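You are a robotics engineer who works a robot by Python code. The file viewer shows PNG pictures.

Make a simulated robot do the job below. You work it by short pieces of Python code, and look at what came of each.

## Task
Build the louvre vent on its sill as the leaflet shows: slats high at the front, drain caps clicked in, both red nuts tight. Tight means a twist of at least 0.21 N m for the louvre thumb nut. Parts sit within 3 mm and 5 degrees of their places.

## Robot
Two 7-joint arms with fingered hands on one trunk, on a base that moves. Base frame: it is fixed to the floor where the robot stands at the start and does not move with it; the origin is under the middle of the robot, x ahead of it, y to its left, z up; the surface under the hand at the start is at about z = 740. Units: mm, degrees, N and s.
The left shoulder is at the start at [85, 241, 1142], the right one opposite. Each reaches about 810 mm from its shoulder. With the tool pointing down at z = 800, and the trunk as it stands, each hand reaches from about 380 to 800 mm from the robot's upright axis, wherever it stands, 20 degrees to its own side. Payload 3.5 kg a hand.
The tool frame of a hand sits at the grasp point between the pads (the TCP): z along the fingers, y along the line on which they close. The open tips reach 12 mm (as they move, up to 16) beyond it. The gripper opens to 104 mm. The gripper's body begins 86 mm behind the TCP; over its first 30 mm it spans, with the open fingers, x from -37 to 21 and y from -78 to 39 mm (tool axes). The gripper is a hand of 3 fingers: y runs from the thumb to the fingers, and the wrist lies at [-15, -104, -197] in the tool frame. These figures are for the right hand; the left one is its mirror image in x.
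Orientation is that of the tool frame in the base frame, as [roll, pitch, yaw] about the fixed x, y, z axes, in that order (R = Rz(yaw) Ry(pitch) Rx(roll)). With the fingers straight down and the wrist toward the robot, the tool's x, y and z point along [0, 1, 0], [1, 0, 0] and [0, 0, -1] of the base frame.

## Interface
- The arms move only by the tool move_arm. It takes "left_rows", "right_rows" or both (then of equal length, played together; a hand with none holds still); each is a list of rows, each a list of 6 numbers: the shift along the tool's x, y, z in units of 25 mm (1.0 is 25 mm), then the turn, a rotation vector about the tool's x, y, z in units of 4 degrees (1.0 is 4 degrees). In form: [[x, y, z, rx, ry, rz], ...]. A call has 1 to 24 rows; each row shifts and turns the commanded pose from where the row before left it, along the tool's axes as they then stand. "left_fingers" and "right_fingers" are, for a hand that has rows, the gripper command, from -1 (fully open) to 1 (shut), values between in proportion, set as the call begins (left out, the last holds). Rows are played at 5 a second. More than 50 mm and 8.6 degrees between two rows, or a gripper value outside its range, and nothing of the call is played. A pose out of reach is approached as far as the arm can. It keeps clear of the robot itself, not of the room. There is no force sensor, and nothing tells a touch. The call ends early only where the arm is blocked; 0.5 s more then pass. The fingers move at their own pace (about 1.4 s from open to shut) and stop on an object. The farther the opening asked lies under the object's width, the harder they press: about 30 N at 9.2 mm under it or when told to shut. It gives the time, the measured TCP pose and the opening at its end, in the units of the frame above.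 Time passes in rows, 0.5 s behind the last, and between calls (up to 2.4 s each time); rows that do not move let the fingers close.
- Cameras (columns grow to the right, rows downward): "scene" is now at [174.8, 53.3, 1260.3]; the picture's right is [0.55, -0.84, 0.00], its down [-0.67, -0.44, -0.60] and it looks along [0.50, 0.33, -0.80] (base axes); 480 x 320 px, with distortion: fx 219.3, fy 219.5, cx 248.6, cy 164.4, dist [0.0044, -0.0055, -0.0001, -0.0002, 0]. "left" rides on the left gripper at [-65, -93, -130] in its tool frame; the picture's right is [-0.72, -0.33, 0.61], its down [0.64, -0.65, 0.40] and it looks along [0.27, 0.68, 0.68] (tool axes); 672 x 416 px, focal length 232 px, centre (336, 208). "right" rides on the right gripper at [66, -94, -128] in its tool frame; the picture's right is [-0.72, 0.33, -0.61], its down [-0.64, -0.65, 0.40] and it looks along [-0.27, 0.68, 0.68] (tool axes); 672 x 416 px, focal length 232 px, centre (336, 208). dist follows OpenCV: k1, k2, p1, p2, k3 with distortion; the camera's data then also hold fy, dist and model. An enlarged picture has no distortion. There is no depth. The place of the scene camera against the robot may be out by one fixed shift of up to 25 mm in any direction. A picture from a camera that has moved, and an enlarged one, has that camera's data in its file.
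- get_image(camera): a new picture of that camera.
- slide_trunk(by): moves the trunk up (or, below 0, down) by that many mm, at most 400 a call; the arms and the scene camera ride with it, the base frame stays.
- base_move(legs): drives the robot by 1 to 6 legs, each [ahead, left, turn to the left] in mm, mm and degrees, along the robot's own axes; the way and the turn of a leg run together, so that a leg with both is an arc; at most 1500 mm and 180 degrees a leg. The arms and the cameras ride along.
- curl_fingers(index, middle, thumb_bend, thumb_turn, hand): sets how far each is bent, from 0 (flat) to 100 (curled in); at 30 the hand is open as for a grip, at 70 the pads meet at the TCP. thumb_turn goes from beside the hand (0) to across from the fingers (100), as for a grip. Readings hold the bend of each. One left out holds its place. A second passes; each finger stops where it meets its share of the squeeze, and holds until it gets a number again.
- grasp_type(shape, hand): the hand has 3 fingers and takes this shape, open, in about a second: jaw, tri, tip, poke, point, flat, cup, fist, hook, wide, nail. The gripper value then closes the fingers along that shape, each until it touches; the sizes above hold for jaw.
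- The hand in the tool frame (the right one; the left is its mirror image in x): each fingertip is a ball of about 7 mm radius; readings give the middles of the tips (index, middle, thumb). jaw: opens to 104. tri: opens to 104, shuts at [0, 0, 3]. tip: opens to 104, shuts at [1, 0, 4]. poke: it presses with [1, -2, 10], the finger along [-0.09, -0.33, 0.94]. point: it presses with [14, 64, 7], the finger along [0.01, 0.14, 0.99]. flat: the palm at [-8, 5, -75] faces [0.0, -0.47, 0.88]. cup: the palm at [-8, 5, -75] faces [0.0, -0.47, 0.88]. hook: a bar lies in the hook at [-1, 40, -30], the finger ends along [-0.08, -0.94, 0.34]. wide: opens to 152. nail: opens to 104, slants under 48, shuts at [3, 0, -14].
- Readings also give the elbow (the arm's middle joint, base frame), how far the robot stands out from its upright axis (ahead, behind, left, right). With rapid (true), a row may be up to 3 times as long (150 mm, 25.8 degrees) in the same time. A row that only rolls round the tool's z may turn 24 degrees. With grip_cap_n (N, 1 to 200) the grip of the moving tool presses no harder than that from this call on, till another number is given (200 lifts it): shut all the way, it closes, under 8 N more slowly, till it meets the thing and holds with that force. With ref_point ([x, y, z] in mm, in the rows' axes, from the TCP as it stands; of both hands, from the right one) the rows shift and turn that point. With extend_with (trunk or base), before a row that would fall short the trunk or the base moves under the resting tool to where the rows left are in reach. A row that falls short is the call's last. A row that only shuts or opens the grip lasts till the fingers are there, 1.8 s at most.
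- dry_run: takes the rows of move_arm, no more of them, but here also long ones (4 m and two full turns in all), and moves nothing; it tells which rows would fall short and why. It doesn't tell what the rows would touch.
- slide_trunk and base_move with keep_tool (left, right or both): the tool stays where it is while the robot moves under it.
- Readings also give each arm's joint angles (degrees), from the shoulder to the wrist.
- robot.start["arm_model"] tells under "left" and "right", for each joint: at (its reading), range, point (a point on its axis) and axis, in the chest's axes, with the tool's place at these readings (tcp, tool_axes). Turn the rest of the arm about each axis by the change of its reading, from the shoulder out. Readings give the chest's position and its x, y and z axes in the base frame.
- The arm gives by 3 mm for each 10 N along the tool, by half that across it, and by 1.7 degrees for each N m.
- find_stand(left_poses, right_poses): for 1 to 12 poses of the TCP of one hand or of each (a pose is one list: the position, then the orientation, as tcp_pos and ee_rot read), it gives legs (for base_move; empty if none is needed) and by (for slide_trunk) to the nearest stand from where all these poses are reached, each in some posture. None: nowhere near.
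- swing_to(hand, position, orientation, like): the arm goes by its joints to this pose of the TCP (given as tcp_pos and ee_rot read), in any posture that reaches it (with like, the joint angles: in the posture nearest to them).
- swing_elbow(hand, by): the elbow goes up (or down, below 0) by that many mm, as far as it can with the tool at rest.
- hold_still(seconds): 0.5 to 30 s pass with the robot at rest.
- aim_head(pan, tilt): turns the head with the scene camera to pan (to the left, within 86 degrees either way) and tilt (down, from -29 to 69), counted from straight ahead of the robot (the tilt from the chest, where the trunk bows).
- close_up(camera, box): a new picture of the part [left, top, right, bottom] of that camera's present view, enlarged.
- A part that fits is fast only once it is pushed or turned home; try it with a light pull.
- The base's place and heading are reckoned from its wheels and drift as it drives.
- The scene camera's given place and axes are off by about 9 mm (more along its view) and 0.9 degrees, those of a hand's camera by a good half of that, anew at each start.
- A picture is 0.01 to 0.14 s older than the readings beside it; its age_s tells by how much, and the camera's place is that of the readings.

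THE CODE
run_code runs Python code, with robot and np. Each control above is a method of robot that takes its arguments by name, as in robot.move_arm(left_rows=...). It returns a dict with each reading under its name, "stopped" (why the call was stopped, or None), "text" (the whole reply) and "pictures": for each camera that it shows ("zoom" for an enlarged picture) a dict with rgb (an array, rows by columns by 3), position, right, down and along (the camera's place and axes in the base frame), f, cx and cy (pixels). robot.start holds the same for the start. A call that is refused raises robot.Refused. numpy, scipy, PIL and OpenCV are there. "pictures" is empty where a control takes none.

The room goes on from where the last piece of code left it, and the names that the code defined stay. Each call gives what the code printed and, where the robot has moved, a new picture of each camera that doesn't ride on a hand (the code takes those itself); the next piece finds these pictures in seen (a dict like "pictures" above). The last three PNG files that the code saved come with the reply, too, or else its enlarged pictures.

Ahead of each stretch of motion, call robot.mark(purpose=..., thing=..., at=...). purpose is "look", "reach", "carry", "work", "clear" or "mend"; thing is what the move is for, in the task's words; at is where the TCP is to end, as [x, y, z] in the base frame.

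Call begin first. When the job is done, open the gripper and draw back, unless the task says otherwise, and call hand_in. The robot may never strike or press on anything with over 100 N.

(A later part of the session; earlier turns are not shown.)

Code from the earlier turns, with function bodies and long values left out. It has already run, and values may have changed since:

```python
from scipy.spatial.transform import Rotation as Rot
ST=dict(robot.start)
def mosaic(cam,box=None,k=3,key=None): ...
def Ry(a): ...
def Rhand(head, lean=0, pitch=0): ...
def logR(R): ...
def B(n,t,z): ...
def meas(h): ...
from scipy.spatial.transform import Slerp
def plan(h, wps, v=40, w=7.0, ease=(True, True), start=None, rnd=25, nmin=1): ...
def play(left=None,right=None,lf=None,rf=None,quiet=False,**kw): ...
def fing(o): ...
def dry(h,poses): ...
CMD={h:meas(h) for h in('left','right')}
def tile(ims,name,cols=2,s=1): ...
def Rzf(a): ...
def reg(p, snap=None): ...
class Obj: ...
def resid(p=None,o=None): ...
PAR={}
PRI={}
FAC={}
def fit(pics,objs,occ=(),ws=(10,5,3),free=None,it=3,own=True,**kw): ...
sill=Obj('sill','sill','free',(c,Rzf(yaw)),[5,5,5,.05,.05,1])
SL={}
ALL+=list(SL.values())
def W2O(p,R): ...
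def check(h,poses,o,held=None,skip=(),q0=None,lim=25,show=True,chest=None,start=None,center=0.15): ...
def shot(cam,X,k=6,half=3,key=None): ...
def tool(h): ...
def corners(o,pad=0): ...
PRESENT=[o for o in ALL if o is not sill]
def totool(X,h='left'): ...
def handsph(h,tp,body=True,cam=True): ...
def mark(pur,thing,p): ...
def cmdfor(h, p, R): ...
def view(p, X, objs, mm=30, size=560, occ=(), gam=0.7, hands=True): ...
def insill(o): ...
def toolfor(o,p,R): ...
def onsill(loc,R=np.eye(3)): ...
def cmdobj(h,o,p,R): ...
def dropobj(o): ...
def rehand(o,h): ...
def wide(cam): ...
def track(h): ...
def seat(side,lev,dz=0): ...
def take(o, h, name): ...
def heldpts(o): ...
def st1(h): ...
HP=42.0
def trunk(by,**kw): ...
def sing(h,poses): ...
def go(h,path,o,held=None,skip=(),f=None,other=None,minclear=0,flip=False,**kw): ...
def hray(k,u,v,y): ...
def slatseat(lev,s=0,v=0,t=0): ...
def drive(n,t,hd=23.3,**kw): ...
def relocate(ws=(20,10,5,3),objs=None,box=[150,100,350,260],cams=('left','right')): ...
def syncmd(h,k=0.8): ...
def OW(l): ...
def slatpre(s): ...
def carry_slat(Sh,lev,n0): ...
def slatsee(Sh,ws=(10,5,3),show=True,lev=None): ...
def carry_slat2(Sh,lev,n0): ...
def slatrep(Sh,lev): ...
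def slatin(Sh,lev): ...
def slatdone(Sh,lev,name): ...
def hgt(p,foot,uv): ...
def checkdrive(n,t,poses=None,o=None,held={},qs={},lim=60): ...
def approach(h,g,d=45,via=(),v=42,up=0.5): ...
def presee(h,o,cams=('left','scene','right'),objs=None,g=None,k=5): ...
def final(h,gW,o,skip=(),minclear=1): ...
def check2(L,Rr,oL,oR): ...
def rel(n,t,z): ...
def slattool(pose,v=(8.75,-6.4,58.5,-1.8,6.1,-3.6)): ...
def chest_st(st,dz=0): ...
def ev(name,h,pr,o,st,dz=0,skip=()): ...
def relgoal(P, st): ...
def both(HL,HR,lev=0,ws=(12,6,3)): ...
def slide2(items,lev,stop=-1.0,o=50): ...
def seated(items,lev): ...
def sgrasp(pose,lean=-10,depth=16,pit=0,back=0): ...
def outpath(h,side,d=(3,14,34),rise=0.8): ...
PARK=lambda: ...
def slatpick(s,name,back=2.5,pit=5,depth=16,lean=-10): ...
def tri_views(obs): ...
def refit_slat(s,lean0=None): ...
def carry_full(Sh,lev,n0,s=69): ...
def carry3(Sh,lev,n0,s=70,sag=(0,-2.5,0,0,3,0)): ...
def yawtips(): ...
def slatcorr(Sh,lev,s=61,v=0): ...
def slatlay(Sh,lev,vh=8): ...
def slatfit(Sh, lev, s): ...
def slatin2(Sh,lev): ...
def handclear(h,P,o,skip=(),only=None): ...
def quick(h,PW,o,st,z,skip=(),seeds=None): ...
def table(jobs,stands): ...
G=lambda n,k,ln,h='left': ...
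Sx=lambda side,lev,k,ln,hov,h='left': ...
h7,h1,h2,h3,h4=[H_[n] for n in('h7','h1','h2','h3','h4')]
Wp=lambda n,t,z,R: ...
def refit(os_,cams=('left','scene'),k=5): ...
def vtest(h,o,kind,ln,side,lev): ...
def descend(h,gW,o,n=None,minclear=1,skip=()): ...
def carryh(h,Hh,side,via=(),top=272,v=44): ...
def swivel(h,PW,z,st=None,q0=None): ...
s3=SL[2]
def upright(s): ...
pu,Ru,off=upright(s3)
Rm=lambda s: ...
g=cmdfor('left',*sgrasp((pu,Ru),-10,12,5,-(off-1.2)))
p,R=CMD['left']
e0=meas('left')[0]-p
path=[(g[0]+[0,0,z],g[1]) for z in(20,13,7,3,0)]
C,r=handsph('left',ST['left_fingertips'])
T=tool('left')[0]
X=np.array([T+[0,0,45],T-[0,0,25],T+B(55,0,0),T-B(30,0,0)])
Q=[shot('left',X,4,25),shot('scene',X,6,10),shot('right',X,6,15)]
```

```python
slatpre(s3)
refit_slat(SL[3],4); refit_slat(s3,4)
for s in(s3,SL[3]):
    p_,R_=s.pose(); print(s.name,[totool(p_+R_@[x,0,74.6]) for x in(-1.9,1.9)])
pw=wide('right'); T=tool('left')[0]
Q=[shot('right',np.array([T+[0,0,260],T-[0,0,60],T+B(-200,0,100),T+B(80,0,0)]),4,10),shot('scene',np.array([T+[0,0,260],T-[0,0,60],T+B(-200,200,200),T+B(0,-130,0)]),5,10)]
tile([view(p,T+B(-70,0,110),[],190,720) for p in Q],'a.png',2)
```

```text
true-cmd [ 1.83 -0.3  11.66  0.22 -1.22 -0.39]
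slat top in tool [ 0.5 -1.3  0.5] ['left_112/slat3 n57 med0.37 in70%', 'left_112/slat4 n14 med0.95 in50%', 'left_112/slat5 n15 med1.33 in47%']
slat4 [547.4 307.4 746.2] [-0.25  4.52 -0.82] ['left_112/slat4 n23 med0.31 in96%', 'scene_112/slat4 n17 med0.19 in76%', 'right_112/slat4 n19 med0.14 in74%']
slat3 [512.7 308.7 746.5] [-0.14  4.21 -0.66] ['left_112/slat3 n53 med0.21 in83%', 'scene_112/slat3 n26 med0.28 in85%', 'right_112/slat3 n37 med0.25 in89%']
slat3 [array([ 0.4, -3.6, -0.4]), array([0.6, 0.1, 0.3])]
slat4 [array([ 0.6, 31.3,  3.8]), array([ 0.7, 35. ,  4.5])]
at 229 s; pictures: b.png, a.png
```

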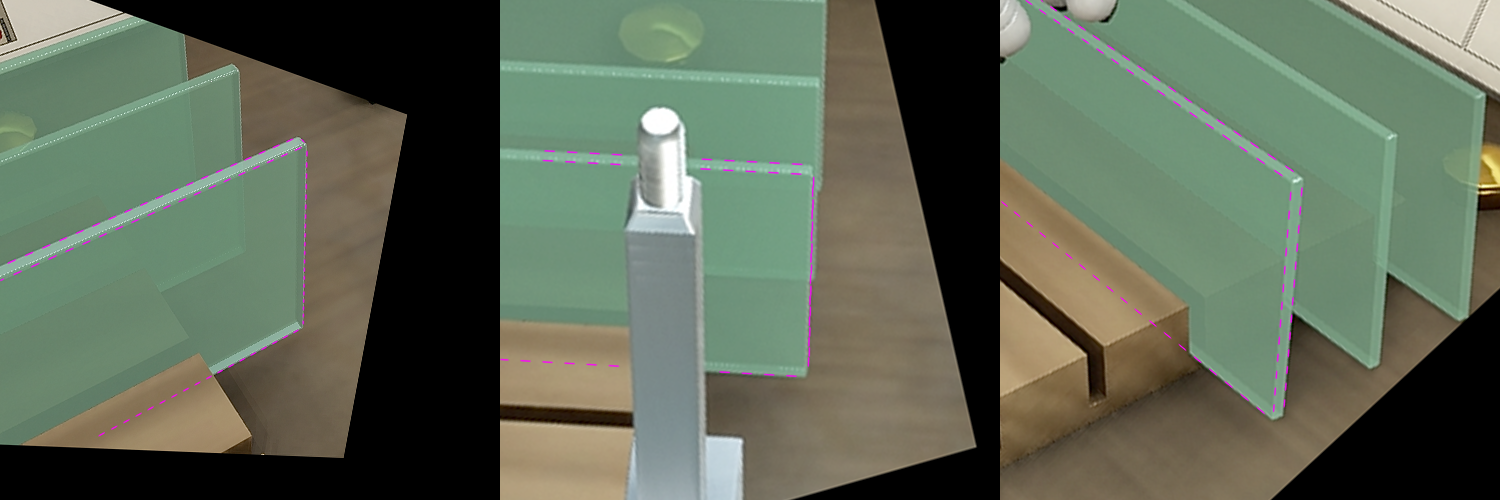

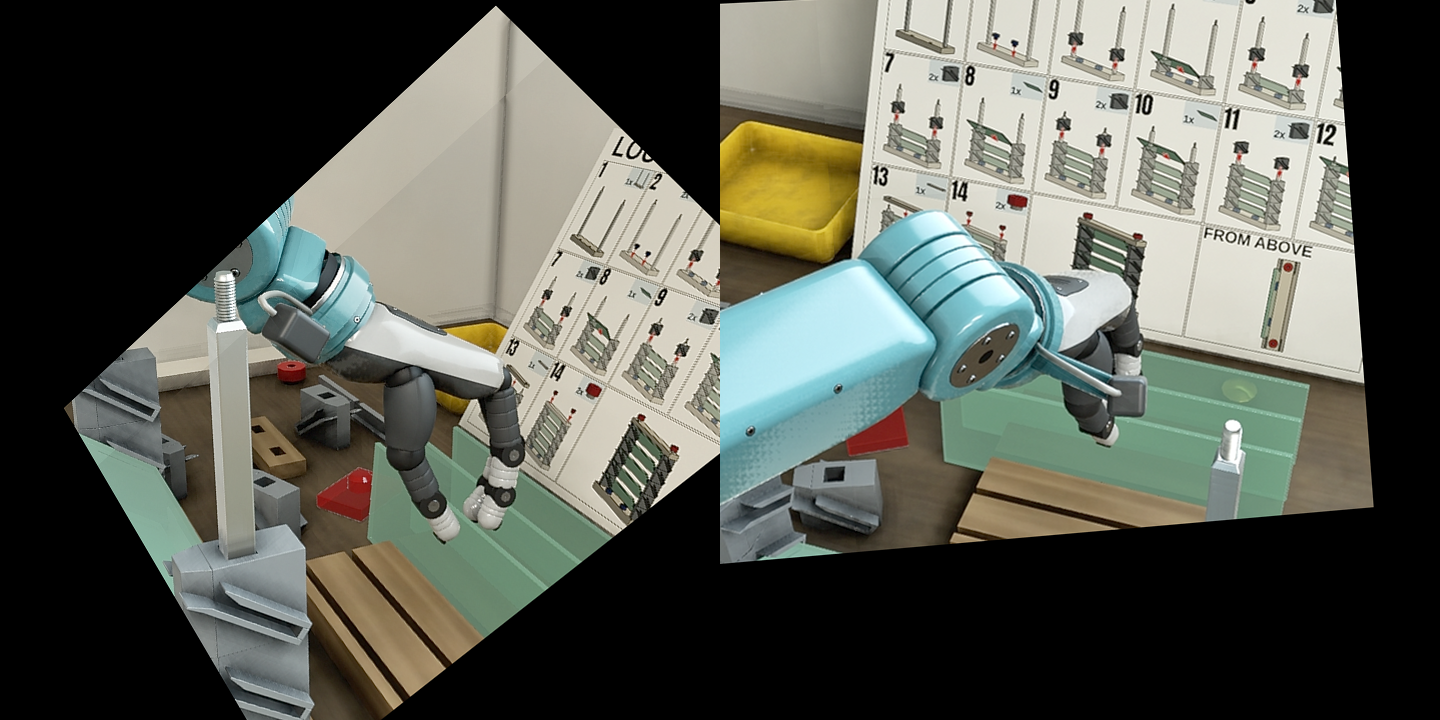

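```python
ex=W2O(pu,Ru)[1][:,0]; at=lambda z,x:(g[0]+[0,0,z]-ex*x,g[1])
mark('mend','glass slat',at(-1.5,6.5)[0])
path=[at(8,2),at(9,5.5),at(6,6.5),at(2,6.8),at(-1.5,6.8)]
go('left',path,11,minclear=-9); print('deflection',(meas('left')[0]-CMD['left'][0]-e0).round(1),ST['left_fingertips'])
slatpre(s3); refit_slat(s3,1)
for s in(s3,SL[3]):
    p_,R_=s.pose(); print(s.name,[totool(p_+R_@[x,0,74.6]) for x in(-1.9,1.9)])
```

```text
left 5 rows; ikerr 0.0; margin 45 (j2 row 4); q [58, 22, -56, 57, 37, -42, 36] elb [136, 472, 1039]; slat3 -2(finger,3), slat4 3(finger,0), postL 18(forearm,0)
left read-cmd [-1.4 -1.1  3.6] [-0.29 -0.12 -0.17] open 10.3 elb [ 142.  483. 1047.] q [60, 24, -62, 59, 40, -41, 40]
deflection [-1.  -0.2  0.7] [[-6.6, 12.1, 4.0], [11.0, 14.0, 4.5], [-0.3, -14.6, 2.3]]
true-cmd [-0.6  -0.67  2.14 -0.29 -0.13 -0.36]
slat top in tool [-1.8  8.3 -9.9] ['left_113/slat3 n10 med1.35 in20%', 'left_113/slat4 n14 med1.70 in7%', 'left_113/slat5 n17 med0.47 in100%']
slat3 [512.9 308.9 745.9] [-0.05 -0.05 -0.62] ['left_113/slat3 n57 med1.01 in49%', 'scene_113/slat3 n21 med0.28 in71%', 'right_113/slat3 n38 med0.24 in95%']
slat3 [array([ -1.8,   1.1, -10.2]), array([-1.7,  4.9, -9.9])]
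slat4 [array([-1.9, 41.4, -6.8]), array([-1.8, 45.2, -6.1])]
at 230 s; pictures: scene, b.png
```

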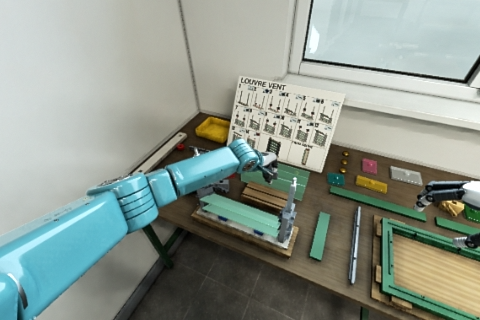

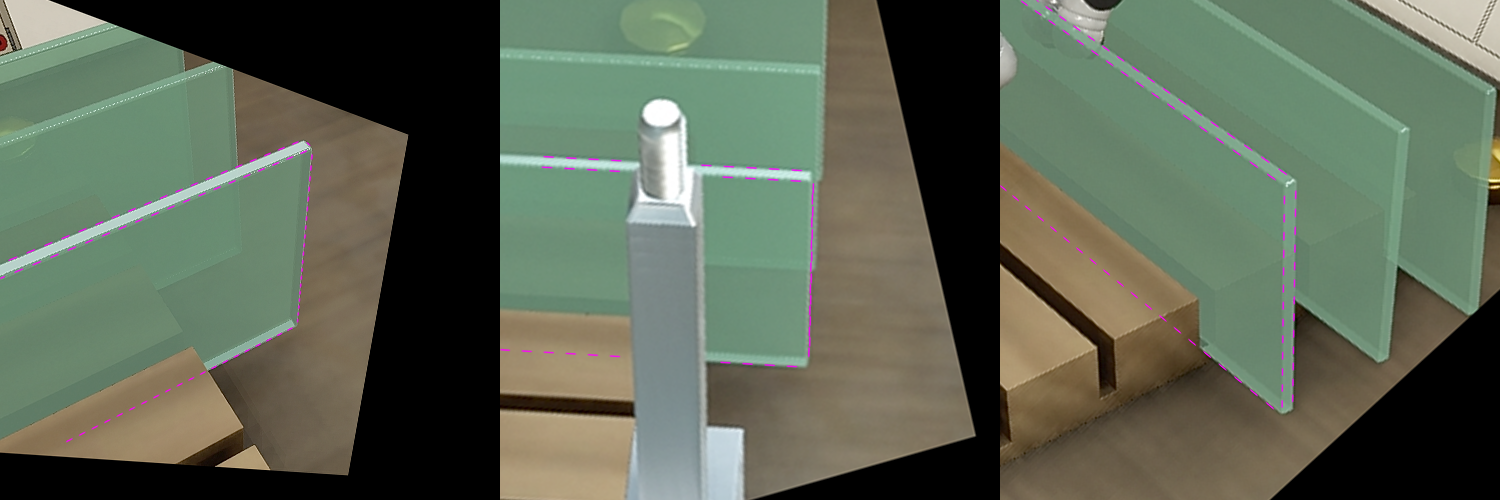

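```python
p,R=CMD['left']; mark('reach','glass slat',p)
play(left=[(p+ex*.8+[0,0,-.7],R),(p+ex*1.5+[0,0,-1.5],R),(p+ex*1.5+[0,0,-1.5],R)],lf=1,grip_cap_n=22,quiet=True); st1('left'); print(ST['left_opening'],ST['left_fingertips'])
PAR[s3.pn][4]=-1.8; dropobj(s3)
pw=wide('left'); fit([pw],[x for x in ALL if x is not s3 and x.geo!='cap' and x.name!='hR1'],[s3],ws=(6,3),free=[pw['d']],seg=30)
Sh=take(s3,'left','Sh3'); slatsee(Sh,ws=(14,7,3));
p,R=CMD['left']; lift=[(p+[0,0,z],R) for z in(3,11,24)]+plan('left',[(p+[0,0,70]-ex*12,R),(p+[0,0,92]-ex*40,R)],start=(p+[0,0,24],R),ease=(False,True),v=30)
check('left',lift,4,heldpts(Sh)); print(dry('left',lift)[:50])
```

```text
left read-cmd [-0.4 -2.5  3.6] [-0.29 -0.12 -0.07] open 0.1 elb [ 144.  479. 1049.] q [61, 24, -62, 58, 39, -41, 40]
0.1 [[-9.6, 5.0, 4.5], [12.8, 5.9, 4.3], [-2.7, -7.3, 3.4]]
true-cmd [-0.98 -0.7   2.29 -0.36 -0.1  -0.24]
in hand [ 8.02 -2.72 63.88 -0.2  -0.29 -0.1 ] in sill (array([166.13, -32.95, -25.08]), array([-0.31, -2.11, -0.07])) ['left_114/Sh3 n37 med1.50 in16%', 'scene_114/Sh3 n17 med0.66 in71%', 'right_114/Sh3 n27 med0.29 in85%']
left 7 rows; ikerr 0.0; margin 47 (j2 row 0); q [59, 33, -54, 85, 37, -60, 46] elb [123, 527, 1057]; rack -11(held,1), table 4(held,0), slat4 9(finger,0), postL 17(forearm,2)
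every row is in reach
left fingertips at the last
at 232 s; pictures: scene, b.png
```

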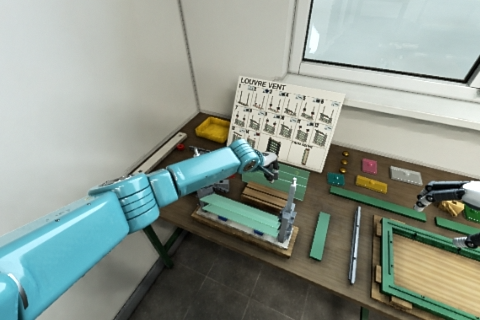

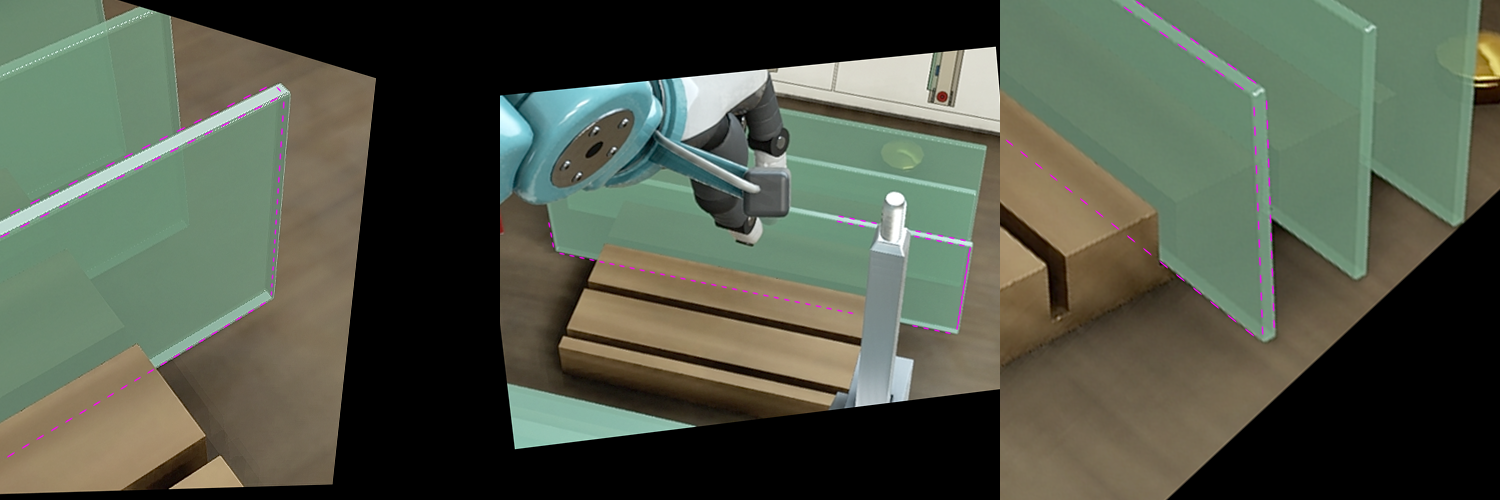

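```python
mark('carry','glass slat',W2O(*toolfor(Sh,*slatseat(2)))[0])
go('left',lift,4,heldpts(Sh),skip=('rack',)); trunk(60,keep_tool='right'); print(ST['left_fingertips'],yawtips())
def slatsearch(Sh,lev=None,yaws=(-9,-6,-3,0,3,6),pits=(0,4),show=True):
    rehand(Sh,'left'); v0=PAR[Sh.pn].copy(); V=corners(Sh); ps=[shot('left',V[[0,1,4,5]].tolist()+[tool('left')[0]],3,25),shot('scene',V,6,8),shot('right',V,5,14)]; pw=[wide('left'),reg(mosaic('scene',[150,90,350,260],4)),wide('right')]
    fit(ps+pw,[o for o in ALL if o.geo not in('cap','nut') and o.name!='hR1'],[Sh],ws=(8,4,3),free=[p['d'] for p in ps],seg=30); track('left'); res=[]
    for y in yaws:
        for pt in pits:
            v=v0.copy(); v[5]=y; v[4]+=pt; v[1]-=pt*1.03; PAR[Sh.pn]=v; PRI[Sh.pn]=(v.copy(),np.array([2.5,2.5,1.5,3,3,4.])); dropobj(Sh)
            fit(ps,[Sh],ALL,ws=(12,6,3),seg=30); sc=sum((abs(f['f']())<1).sum() for k,f in FAC.items() if k[0]=='e' and f['o']==Sh.name); res.append((sc,PAR[Sh.pn].copy()))
    res.sort(key=lambda r:-r[0]); print([(int(r[0]),r[1][5].round(1)) for r in res]); PAR[Sh.pn]=res[0][1]; dropobj(Sh); PRI[Sh.pn]=(PAR[Sh.pn].copy(),np.array([1.5,2.5,1.5,4,2,2.])); fit(ps,[Sh],ALL,ws=(4,3),seg=30)
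    print('in sill',insill(Sh))
    if lev is not None: slatrep(Sh,lev)
    else: print(PAR[Sh.pn],resid(o=Sh.name))
    c=Sh.pose()[0]+Sh.pose()[1]@[0,0,35]; r=Sh.pose()[0]+Sh.pose()[1]@[0,-110,25]
    tile([view(ps[0],r,[Sh],60,500,occ=ALL),view(ps[1],c,[Sh],135,500,occ=ALL),view(ps[2],r,[Sh],60,500,occ=ALL)],'b.png',3); return ps
P=slatsearch(Sh,pits=(0,))
path=carry3(Sh,2,insill(Sh)[0][0],sag=(0,-4,0,0,4,0)); check('left',path,4,heldpts(Sh),lim=30); print(dry('left',path)[:200],sing('left',path))
```

```text
left 7 rows; ikerr 0.0; margin 47 (j2 row 0); q [59, 33, -54, 85, 37, -60, 46] elb [123, 527, 1057]; table 4(held,0), slat4 9(finger,0), postL 17(forearm,2)
left read-cmd [-0.7 -0.1  3.7] [-0.25 -0.22 -0.05] open 0.1 elb [ 127.  536. 1072.] q [63, 36, -61, 85, 39, -57, 50]
left read-cmd [-0.2  0.2  2.3] [-0.25 -0.22 -0.05] open 0.1 elb [ 103.  492. 1089.] q [50, 25, -38, 80, 31, -64, 33]
right read-cmd [ 0.2  1.2 -2.7] [-0.25  0.34 -0.07] open 62.9 elb [  35. -305. 1107.] q [42, 46, -34, 99, 81, -60, -29]
chest [-179.4, 75.2, 1269.8] 4.7 [-364.0, 390.0]
[[-5.8, 7.0, 3.6], [11.4, 7.1, 3.3], [0.1, -5.8, 2.8]] -0.33311124392136543
true-cmd [-1.19  0.43  1.22 -0.24 -0.1  -0.15]
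[(109, np.float64(1.0)), (44, np.float64(2.0)), (43, np.float64(5.8)), (39, np.float64(-1.1)), (13, np.float64(-10.3)), (13, np.float64(-6.8))]
in sill (array([125.17, -28.07, 127.41]), array([ 0.57, -1.17,  1.08]))
[11.35 -3.76 61.58  0.59  0.69  0.97] ['left_116/Sh3 n51 med0.61 in65%', 'scene_116/Sh3 n33 med0.18 in88%', 'right_116/Sh3 n39 med0.12 in100%']
left 20 rows; ikerr 0.0; margin 11 (j4 row 12); q [-24, 4, 3, 112, -29, 19, 38] elb [-231, 403, 990]; postL 13(held,8), L3 13(held,19), postR 13(held,4), R3 13(held,19), L3_rib 22(held,19), R3_rib 22(held,19)
every row is in reach
left fingertips at the last pose, as now bent (base frame): [[103.0, 422.0, 945.0], [98.0, 438.0, 944.0], [95.0, 426.0, 933.0]] [569, 560, 548, 526, 503, 477, 448, 414, 386, 372, 365, 363, 366, 373, 387, 405, 426, 444, 454, 461]
at 236 s; pictures: scene, b.png
```

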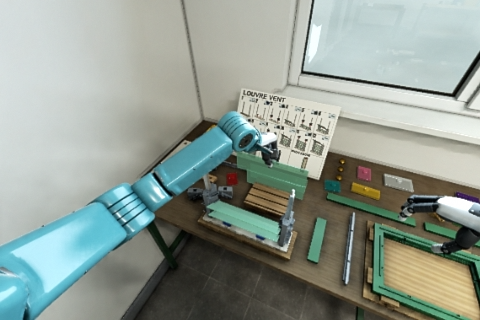

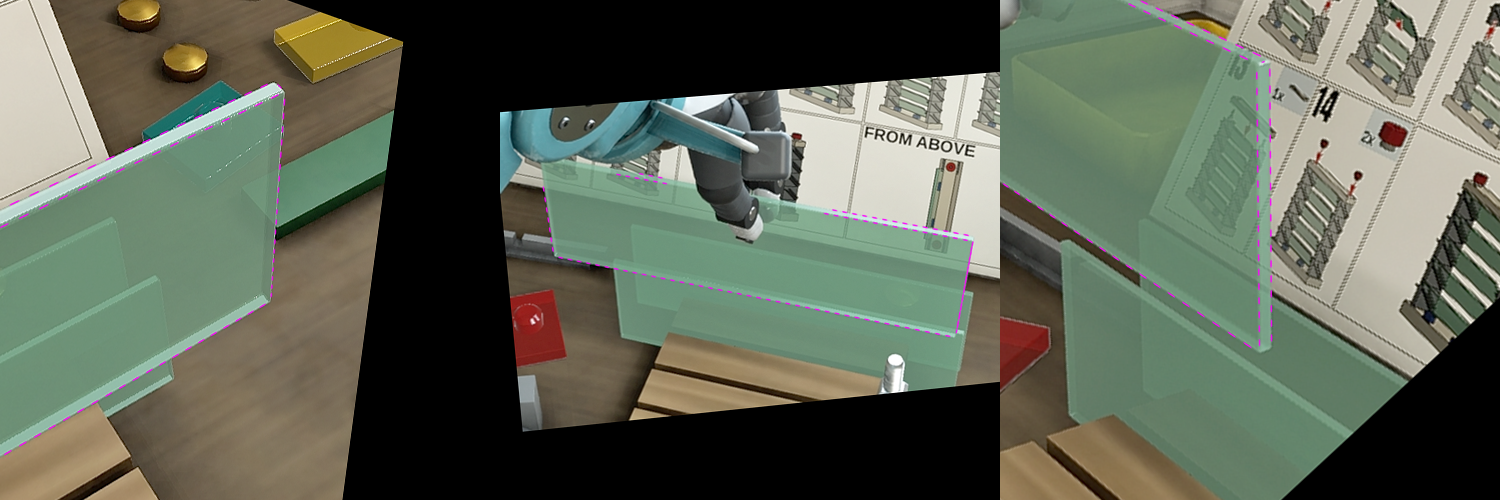

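```python
go('left',path,4,heldpts(Sh),minclear=8); print(ST['left_fingertips'],yawtips())
P=slatsearch(Sh,2,yaws=(-6,-3,0,3,6),pits=(4,))
```

```text
left 20 rows; ikerr 0.0; margin 11 (j4 row 12); q [-24, 4, 3, 112, -29, 19, 38] elb [-231, 403, 990]; postL 13(held,8), L3 13(held,19), postR 13(held,4), R3 13(held,19), L3_rib 22(held,19), R3_rib 22(held,19)
left read-cmd [-0.6 -0.6  3.6] [-0.15 -0.03 -0.04] open 0.1 elb [-230.  429.  994.] q [-24, 9, -2, 113, -8, 17, 20]
[[-5.7, 5.5, 3.6], [11.8, 6.7, 4.1], [-1.0, -5.4, 3.1]] -3.922712890510474
true-cmd [-0.81  0.53  2.95 -0.17 -0.01  0.09]
[(118, np.float64(1.7)), (115, np.float64(1.7)), (30, np.float64(-5.8)), (28, np.float64(-3.2)), (26, np.float64(3.6))]
in sill (array([-37.57,   0.1 , 134.92]), array([ -1.57, -55.2 ,   1.51]))
in hand [10.71 -7.85 61.88  0.31  4.42  1.65] vs seat (v,t,s) [ 3.   0.1 71.9] [-0.33 -0.21  0.86] lead corners [array([  1.2, 116.1,  71.3]), array([   4.7, -115.9,   72.6])] ['left_117/Sh3 n51 med0.42 in61%', 'scene_117/Sh3 n49 med0.17 in90%', 'right_117/Sh3 n48 med0.29 in92%']
at 241 s; pictures: scene, b.png
```

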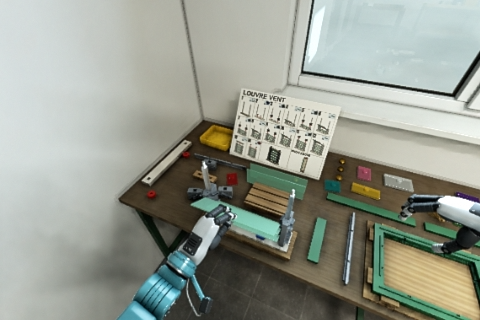

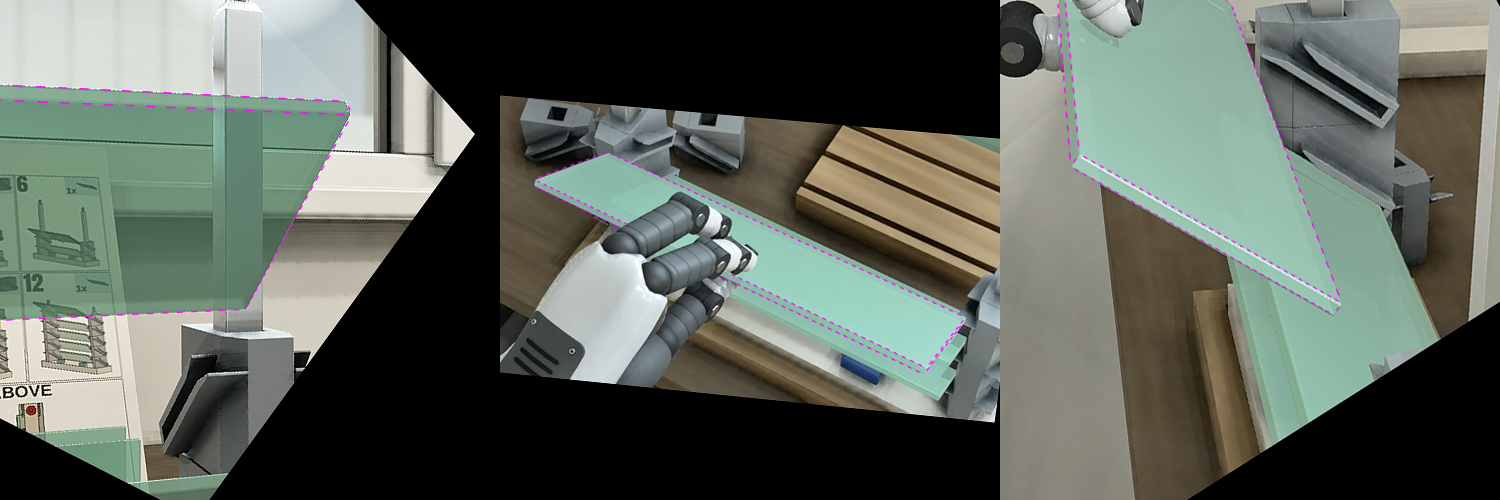

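```python
slatlay(Sh,2,vh=5.5); P=slatfit(Sh,2,47)
```

```text
left 7 rows; ikerr 0.0; margin 33 (j4 row 0); q [-19, 13, -5, 106, 6, 19, 7] elb [-207, 447, 988]; R3_rib -3(held,6), L3_rib -3(held,6), R3 0(held,6), L3 2(held,2), postR 12(held,3), postL 12(held,3)
every row is in reach
left fingertips at the last pose, as now bent (base frame): [[119.0, 428.0, 925.0], [115.0, 444.0, 924.0], [112.0, 431.0, 915.0]] {'R3_rib': (np.float64(-3.3305650027551454), 'held', 6)} sing 464
Traceback (most recent call last):
  File "code179", line 1, in <module>
    slatlay(Sh,2,vh=5.5); P=slatfit(Sh,2,47)
    ~~~~~~~^^^^^^^^^^^^^
  File "code151", line 4, in slatlay
    go('left',path,4,heldpts(Sh),minclear=-3); print(ST['left_fingertips'],yawtips())
    ~~^^^^^^^^^^^^^^^^^^^^^^^^^^^^^^^^^^^^^^^
  File "code86", line 6, in go
    if not t.startswith('every') or bad or ((q[1]>97 or sg<312) and not flip): print(t,bad,'sing',sg); raise RuntimeError('not played')
                                                                                                       ^^^^^^^^^^^^^^^^^^^^^^^^^^^^^^^^
RuntimeError: not played
at 241 s; pictures: scene
```

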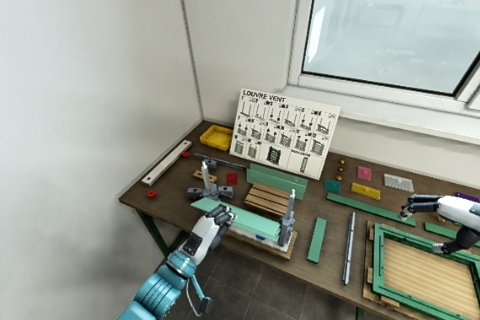

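```python
def slatlay(Sh,lev,vh=6):
    gs=[cmdobj('left',Sh,*slatseat(lev,s,v)) for s,v in((61,vh),(54,vh),(49.5,vh),(49,vh*.5),(48,0),(47,-2.0))]
    path=plan('left',[gs[0]],v=7,w=2.5,nmin=2,ease=(False,False))+gs[1:]
    go('left',path,4,heldpts(Sh),skip=('L%d'%(lev+1),'R%d'%(lev+1)),minclear=0); print(ST['left_fingertips'],yawtips())
slatlay(Sh,2,vh=5.5); P=slatfit(Sh,2,47)
```

```text
left 7 rows; ikerr 0.0; margin 33 (j4 row 0); q [-19, 13, -5, 106, 6, 19, 7] elb [-207, 447, 988]; postR 12(held,3), postL 12(held,3)
left read-cmd [-1.1 -0.8  1.5] [-0.34 -0.34 -0.23] open 0.1 elb [-207.  432.  983.] q [-20, 9, -2, 107, -8, 19, 20]
[[-5.7, 5.5, 3.6], [11.8, 6.7, 4.1], [-1.0, -5.4, 3.1]] -3.922712890510474
true-cmd [-1.17  0.23  3.2  -0.32 -0.41 -0.26]
in hand [10.3  -7.58 62.18  0.38  4.28  1.58] in sill (array([-19.94,  -1.12, 117.23]), array([ -0.32, -55.45,  -0.06])) ['left_118/Sh3 n48 med1.37 in46%', 'scene_118/Sh3 n45 med0.64 in93%', 'right_118/Sh3 n42 med0.31 in88%']
vs seat (v,t,s) [-1.4 -1.1 47.3] [-0.38 -0.45 -0.04] lead corners v [array([ -1.3, 114.9,  46.6]), array([  -1.5, -117.1,   48.1])]
at 242 s; pictures: scene, b.png
```

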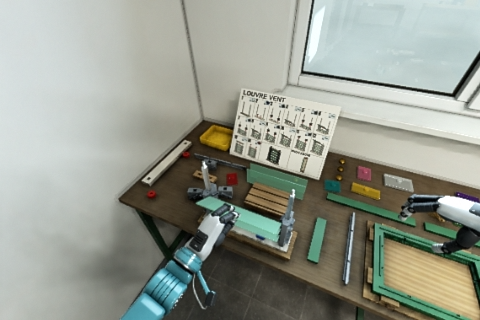

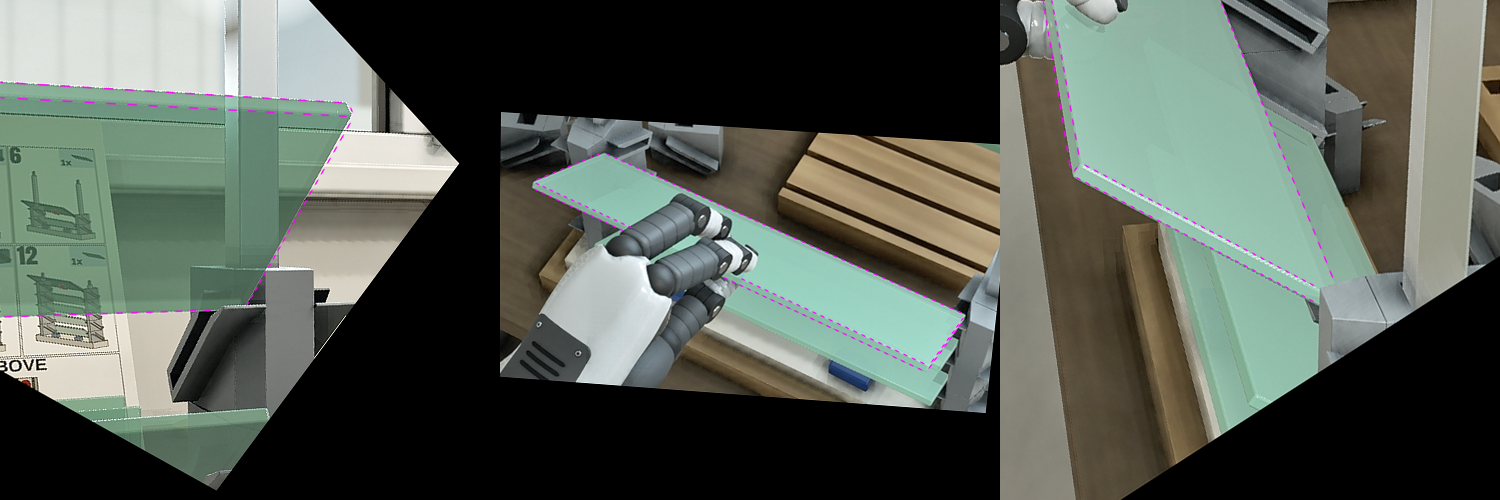

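```python
slatin2(Sh,2); P=slatsee(Sh,lev=2)
```

```text
left 9 rows; ikerr 0.0; margin 33 (j2 row 0); q [-11, 14, -9, 95, 11, 21, 3] elb [-162, 449, 977]; S2 11(thumb,8)
left read-cmd [-1.3  0.1  3. ] [-0.29 -0.1  -0.09] open 0.1 elb [-190.  426.  980.] q [-16, 9, -3, 103, -8, 19, 19]
left read-cmd [-2.2 -1.5  2.8] [-0.27 -0.19  0.01] open 0.1 elb [-168.  425.  975.] q [-12, 9, -3, 96, -8, 21, 19]
true-cmd [-2.08 -0.31  3.33 -0.21 -0.18  0.08]
in hand [10.9  -6.93 61.96  0.13  3.99  1.36] in sill (array([19.38,  0.9 , 91.39]), array([  0.41, -55.12,  -0.33])) ['left_120/Sh3 n43 med0.55 in84%', 'scene_120/Sh3 n35 med0.34 in80%', 'right_120/Sh3 n19 med0.20 in68%']
vs seat (v,t,s) [-0.   0.9  0.3] [ 0.14 -0.12 -0.19] lead corners v [array([  0.3, 116.9,   0.6]), array([  -0.4, -115.1,    0. ])]
at 245 s; pictures: scene, b.png
```

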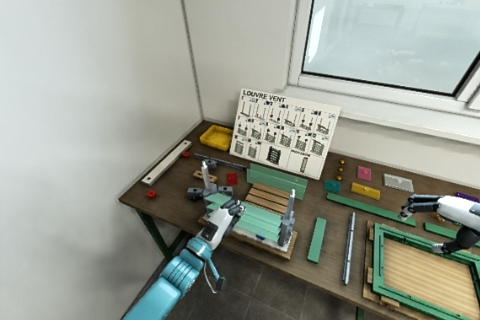

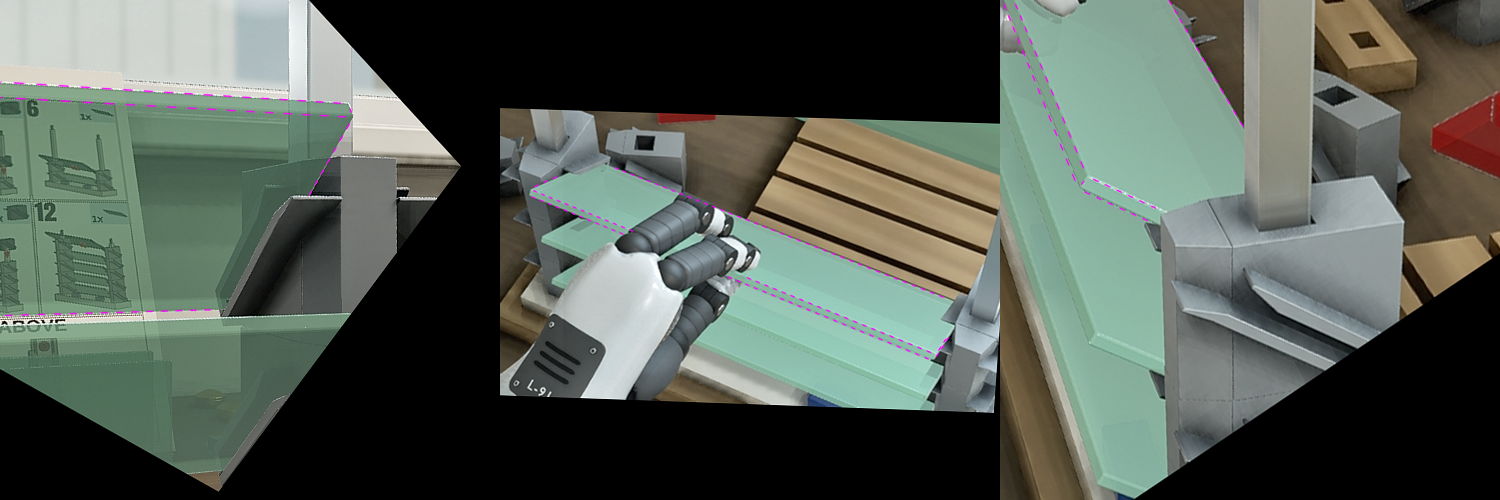

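```python
def hgrasp(h,pose,kind,lean):
    p,R=pose; s=1 if h=='right' else -1
    if kind=='end':
        Rt=R@Rhand(180,lean); return p+R@np.array([0,0,29.])-Rt@np.array([-1.6*s,0,3.3]),Rt
    Rt=R@Rhand(90 if kind=='side' else -90,lean); return p+R@np.array([-13.5,0,33.3])-Rt@np.array([-2.0*s,0,3.3]),Rt
S3=Obj('S3','slat','on',(np.array([0,0,21+HP*2])+Ry(-55)@[0,0,-24],Ry(-55)),[1,1,1,.5,1,.5],ref='sill'); ALL.append(S3); PRESENT.append(S3)
jobs=[('h4s-15','left',G('h4','side',-15)),('h2s-15','left',G('h2','side',-15)),('Lhov','left',Sx(1,3,'side',-15,1)),('L4','left',Sx(1,3,'side',-15,0)),('Rhov','left',Sx(-1,3,'side',-15,1)),('R4','left',Sx(-1,3,'side',-15,0)),('slat4pick','left',sgrasp(SL[3].pose(),-10,12,5)),('slat4mid','left',slattool(onsill([-54,0,192],Rzf(-6)@Ry(-40))))]
table(jobs,[(n,t,z) for n in(-130,-90,-50) for t in(120,190,260) for z in(1150,1210)]+[(-130,110,1330),(-130,110,1380)])
for ln in(-12,-15,-18,-22): print(ln,handclear('left',G('h4','side',ln),32,skip=('h4','table')),[handclear('left',hgrasp('left',seat(1,3,dz),'side',ln),24,only=('postL',)) for dz in(0,20)])
```

```text
stand              h4s-15        h2s-15        Lhov          L4            Rhov          R4            slat4pick     slat4mid     
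(-130, 120, 1150)  49/j4         --            2/j6          12/j6         22/j6         30/j6         51/j2 c-10    --           
(-130, 120, 1210)  63/j4         --            5/j6          14/j6         24/j6         31/j6         39/j4 c13     --           
(-130, 190, 1150)  39/j4         27/j4         9/j6          19/j6         25/j6         33/j6 c17     43/j2 c-28    --           
(-130, 190, 1210)  52/j4         --            12/j6         20/j6         27/j6         34/j6         35/j2 c-3     --           
(-130, 260, 1150)  32/j4         42/j4         14/j6         23/j6         27/j6         33/j2 c16     34/j2 c-39    --           
(-130, 260, 1210)  46/j4         7/j4          17/j6         24/j6         29/j6         29/j2         25/j2 c-12    --           
(-90, 120, 1150)   41/j4         26/j4         5/j6          16/j6         25/j6         33/j6 c14     52/j6 c-27    --           
(-90, 120, 1210)   54/j4         --            9/j6          18/j6         27/j6         34/j6         50/j2 c-5     --           
(-90, 190, 1150)   31/j4         46/j4         12/j6         21/j6         28/j6         36/j6 c8      49/j2 c-43    --           
(-90, 190, 1210)   44/j4         19/j4         15/j6         23/j6         31/j6         37/j6         42/j2 c-22    --           
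(-90, 260, 1150)   24/j4         57/j4         17/j6         26/j6         31/j6         38/j2 c9      39/j2 c-44    --           
(-90, 260, 1210)   37/j4         37/j4         20/j6         28/j6         33/j6         35/j2         33/j2 c-35    --           
(-50, 120, 1150)   34/j4 s295    44/j4         7/j6          19/j6         28/j6         34/j4 c8      45/j4 c-40    --           
(-50, 120, 1210)   47/j4         16/j4         12/j6         21/j6         31/j6         37/j6         55/j2 c-20    --           
(-50, 190, 1150)   24/j4 s315    59/j4         14/j6         24/j6         31/j6         38/j4 c7      45/j6 c-43    --           
(-50, 190, 1210)   37/j4         40/j4         18/j6         27/j6         34/j6         40/j6 c24     47/j2 c-37    --           
(-50, 260, 1150)   16/j4 c7      58/j4         20/j6         29/j6         34/j6         41/j2 c13     42/j6 c-30    --           
(-50, 260, 1210)   30/j4         53/j4         23/j6         31/j6         36/j6         39/j2 c24     37/j2 c-47    --           
(-130, 110, 1330)  --            --            --            --            26/j6         19/j4         --            16/j4        
(-130, 110, 1380)  --            --            --            --            22/j4         --            --            29/j4        
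-12 (24, 'L3', 'cam') [(6, 'postL', 'finger'), (6, 'postL', 'finger')]
-15 (32, 'L3', 'cam') [(6, 'postL', 'finger'), (6, 'postL', 'finger')]
-18 (39, 'L3', 'cam') [(6, 'postL', 'finger'), (6, 'postL', 'finger')]
-22 (49, 'L3', 'cam') [(6, 'postL', 'finger'), (6, 'postL', 'finger')]
at 245 s; pictures: none, as the robot has not moved
```

```python
DEST=(-65,230); p,R=CMD['left']; ax=W2O(np.zeros(3),slatseat(2)[1])[1][:,2]
back=[(p+ax*d,R) for d in(6,20,38)]
g4=hgrasp('left',h4.pose(),'side',-17); Rg=W2O(*g4)[1]; Rm_=Slerp([0,1],Rot.from_matrix([R,Rg])); Rm=lambda s:Rm_(s).as_matrix()
tL=Wp(272,515,925,Rg)
a=plan('left',[Wp(268,410,925,Rm(.35)),tL],start=back[-1],ease=(False,True),v=40)
q,_=check('left',back+a,16,lim=40); print(dry('left',back+a)[:200],sing('left',back+a))
checkdrive(*DEST,{'left':tL},{'left':16},qs={'left':q})
```

```text
left 14 rows; ikerr 0.0; margin 18 (j4 row 8); q [-7, 48, 8, 117, 39, -64, 44] elb [-123, 608, 1068]; S3 3(finger,0), S2 8(thumb,0)
every row is in reach
left fingertips at the last pose, as now bent (base frame): [[46.0, 589.0, 925.0], [35.0, 600.0, 920.0], [34.0, 584.0, 925.0]] [509, 498, 485, 458, 432, 407, 385, 369, 355, 344, 336, 332, 331, 331]
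drive left L3 49(finger,0.00), L3_rib 51(finger,0.05), S3 56(finger,0.00), postL 57(finger,0.00)
drive right
at 245 s; pictures: scene
```

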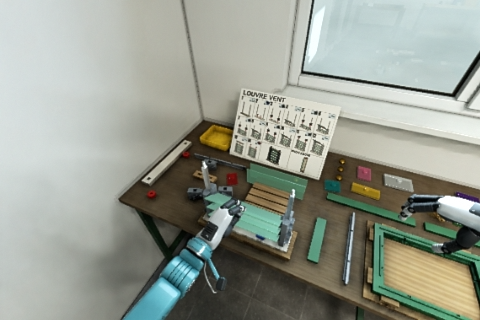

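```python
mark('clear','glass slat',tL[0]); go('left',[CMD['left']]*2+back+a,16,f=fing(16),minclear=2); dropobj(Sh)
mark('reach','slat holder',W2O(*g4)[0]); drive(*DEST); trunk(-60,keep_tool='right')
OB=lambda:[o for o in ALL if o.geo not in('cap','nut') and o.name!='hR1']
ps=relocate(objs=OB(),box=[130,100,350,280]); track('left'); track('right')
refit([h4,h2])
```

```text
left 16 rows; ikerr 0.0; margin 18 (j4 row 10); q [-6, 46, 9, 117, 39, -65, 43] elb [-123, 603, 1062]; S3 3(finger,2), S2 6(thumb,0)
left read-cmd [-2.1 -0.7  3.1] [-0.07 -0.07 -0.22] open 14.0 elb [-125.  608. 1071.] q [-7, 48, 9, 118, 39, -64, 44]
left read-cmd [ 7.6 -8.6  2. ] [ 0.07 -0.07 -0.79] open 14.0 elb [ -31.  709. 1067.] q [-7, 48, 8, 118, 39, -64, 44]
right read-cmd [  4.4 -11.5  -1.9] [-0.27  0.24 -0.57] open 62.9 elb [ 134. -205. 1107.] q [42, 46, -34, 100, 81, -60, -29]
robot [-69. 247.   0.] 23.9 [564.0, 240.0, 540.0, 524.0]
left read-cmd [ 6.3 -9.1  2.8] [ 0.07 -0.07 -0.79] open 14.0 elb [ -29.  699. 1000.] q [-8, 45, 13, 120, 39, -66, 41]
right read-cmd [ 4.6 -9.8 -2.8] [-0.27  0.24 -0.57] open 62.9 elb [ 158. -214. 1067.] q [49, 49, -31, 106, 83, -66, -21]
chest [-118.6, 212.4, 1210.0] 7.1 [-304.0, 450.0]
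stand6 [ 5.62 -7.86  0.05] [array([-0.4, -0.3,  0.1, -0. , -0. , -0. ]), array([ 0.2,  0.4, -0.4, -0.1, -0.2,  0. ]), array([ 0.1, -0.2,  0.7,  0.1,  0. ,  0. ])]
true-cmd [ 6.66 -8.53  1.23  0.01 -0.25 -0.73]
true-cmd [  4.78 -10.86  -1.29  -0.14   0.25  -0.52]
h4 [400.5 576.  739.7] [  0.     0.   -68.94] moved [0. 0. 0.] ['left_123/h4 n81 med1.36 in33%', 'scene_123/h4 n38 med1.15 in45%']
h2 [560.8 607.  739.7] [  0.     0.   -80.03] moved [ 2.  -0.7  0. ] ['left_123/h2 n67 med0.37 in90%', 'scene_123/h2 n35 med0.41 in91%']
at 253 s; pictures: scene, b.png
```

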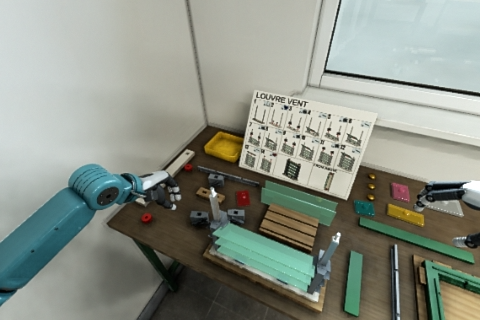

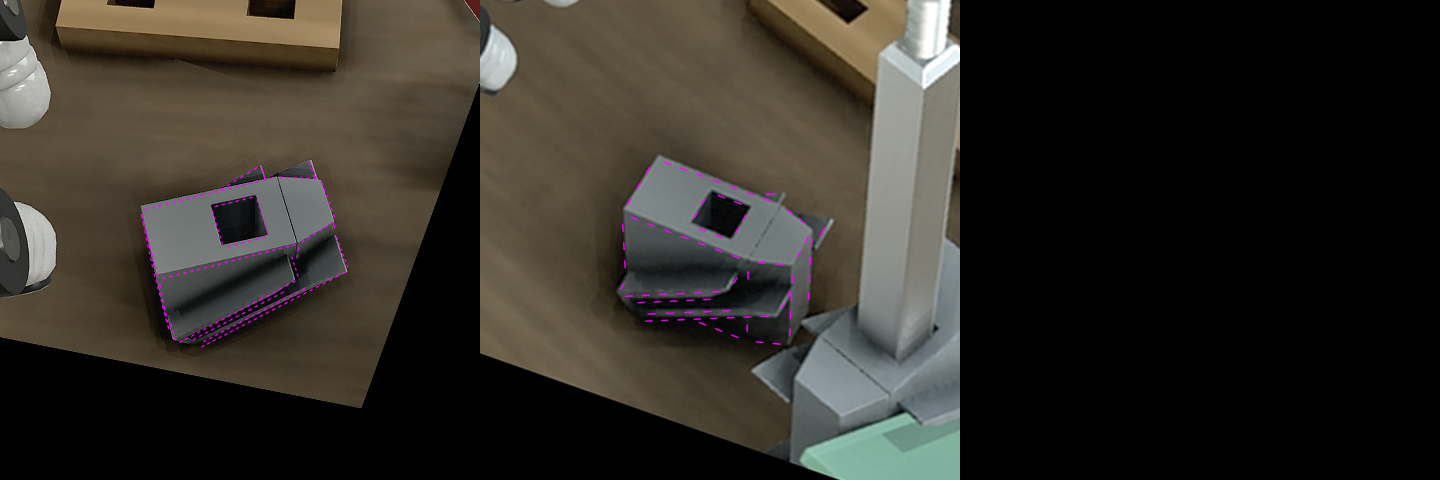

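```python
def resync():
    E={h:W2O(*tool(h)) for h in CMD}; a=np.mean([np.degrees(logR(E[h][1]@CMD[h][1].T))[2] for h in CMD])+0.12; Rr=Rzf(a); c=np.mean([CMD[h][0] for h in CMD],0); d=np.mean([E[h][0] for h in CMD],0)-c; d[2]=0
    for h in CMD: CMD[h]=(c+d+Rr@(CMD[h][0]-c),Rr@CMD[h][1])
    for h in CMD: track(h)
resync()
for o in(h4,h2): dropobj(o); PRI[o.pn]=(PAR[o.pn].copy(),np.array([3,3,3.]))
refit([h4,h2])
for o,side in((h4,1),(h2,-1),(h4,-1),(h2,1)): vtest('left',o,'side',-17,side,3)
```

```text
true-cmd [-1.05 -0.2   1.04  0.07 -0.31 -0.17]
true-cmd [ 1.05  0.2  -1.29 -0.14  0.25 -0.07]
h4 [401.6 576.7 739.7] [  0.     0.   -71.26] moved [0.7 1.1 0. ] ['left_123/h4 n102 med0.17 in98%', 'scene_123/h4 n37 med0.14 in97%']
h2 [561.6 606.7 739.7] [  0.     0.   -79.66] moved [0.8 0.  0. ] ['left_123/h2 n68 med0.21 in91%', 'scene_123/h2 n36 med0.22 in92%']
h4 -17 1 25 every row is in reach 326
h2 -17 -1 26 every row is in reach 359
h4 -17 -1 25 every row is in reach 332
h2 -17 1 26 every row is in reach 359
at 253 s; pictures: scene, b.png
```

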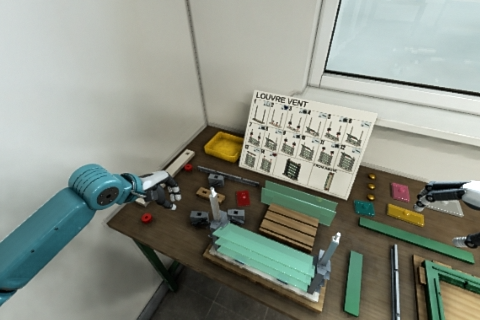

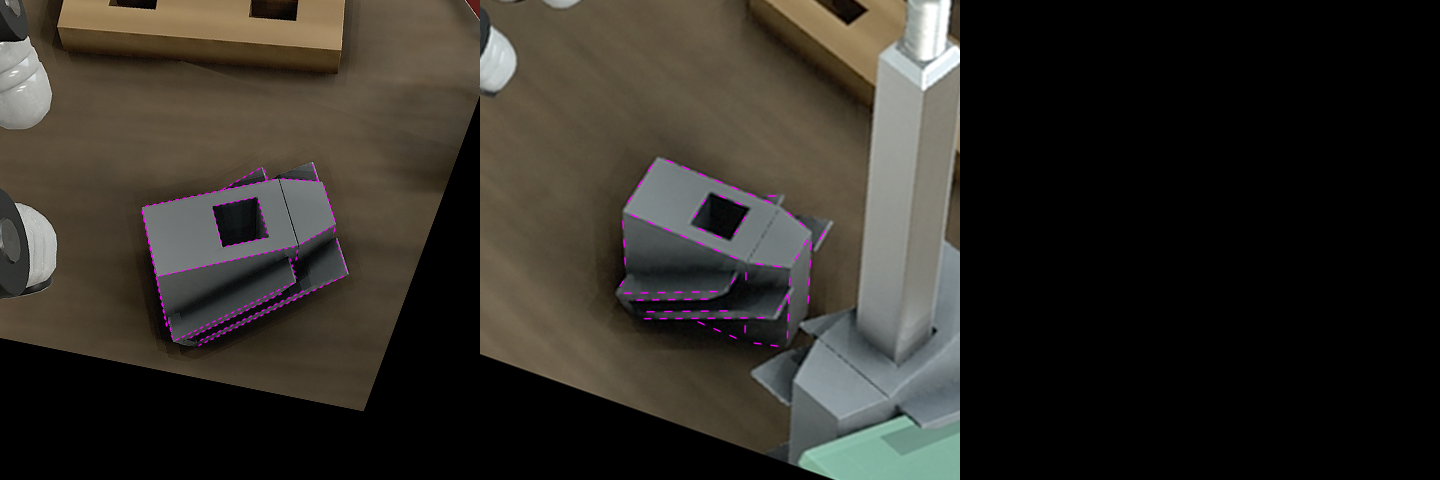

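```python
descend('left',hgrasp('left',h4.pose(),'side',-17),33,minclear=-1,skip=('h4',))
presee('left',h4,cams=('left','scene'),objs=[h4]); p_,R_=h4.pose(); print(totool(p_+R_@[-13.5,0,33.3]),ST['left_fingertips']); tp,tR=tool('left'); print(((tp+np.array(ST['left_fingertips'])@tR.T-p_)@R_).round(1))
```

```text
left 8 rows; ikerr 0.0; margin 24 (j4 row 0); q [2, 46, -11, 104, 30, -49, 48] elb [5, 698, 994]; table 21(finger,7)
left read-cmd [-1.2  0.2  1.5] [ 0.16 -0.05 -0.51] open 29.6 elb [ -1. 663. 965.] q [0, 37, -1, 105, 31, -54, 36]
true-cmd [-0.53  0.94  1.83  0.14 -0.09 -0.48]
['left_124/h4 n105 med0.17 in97%', 'scene_124/h4 n28 med0.14 in96%']
[ 1.7 -0.6  3.6] [[-5.9, 23.0, 4.3], [11.0, 23.8, 4.1], [0.3, -24.5, 3.1]]
[[ -5.9  23.6  34.8]
 [-22.2  24.4  30.1]
 [-12.3 -23.9  34.2]]
at 255 s; pictures: scene, b.png
```

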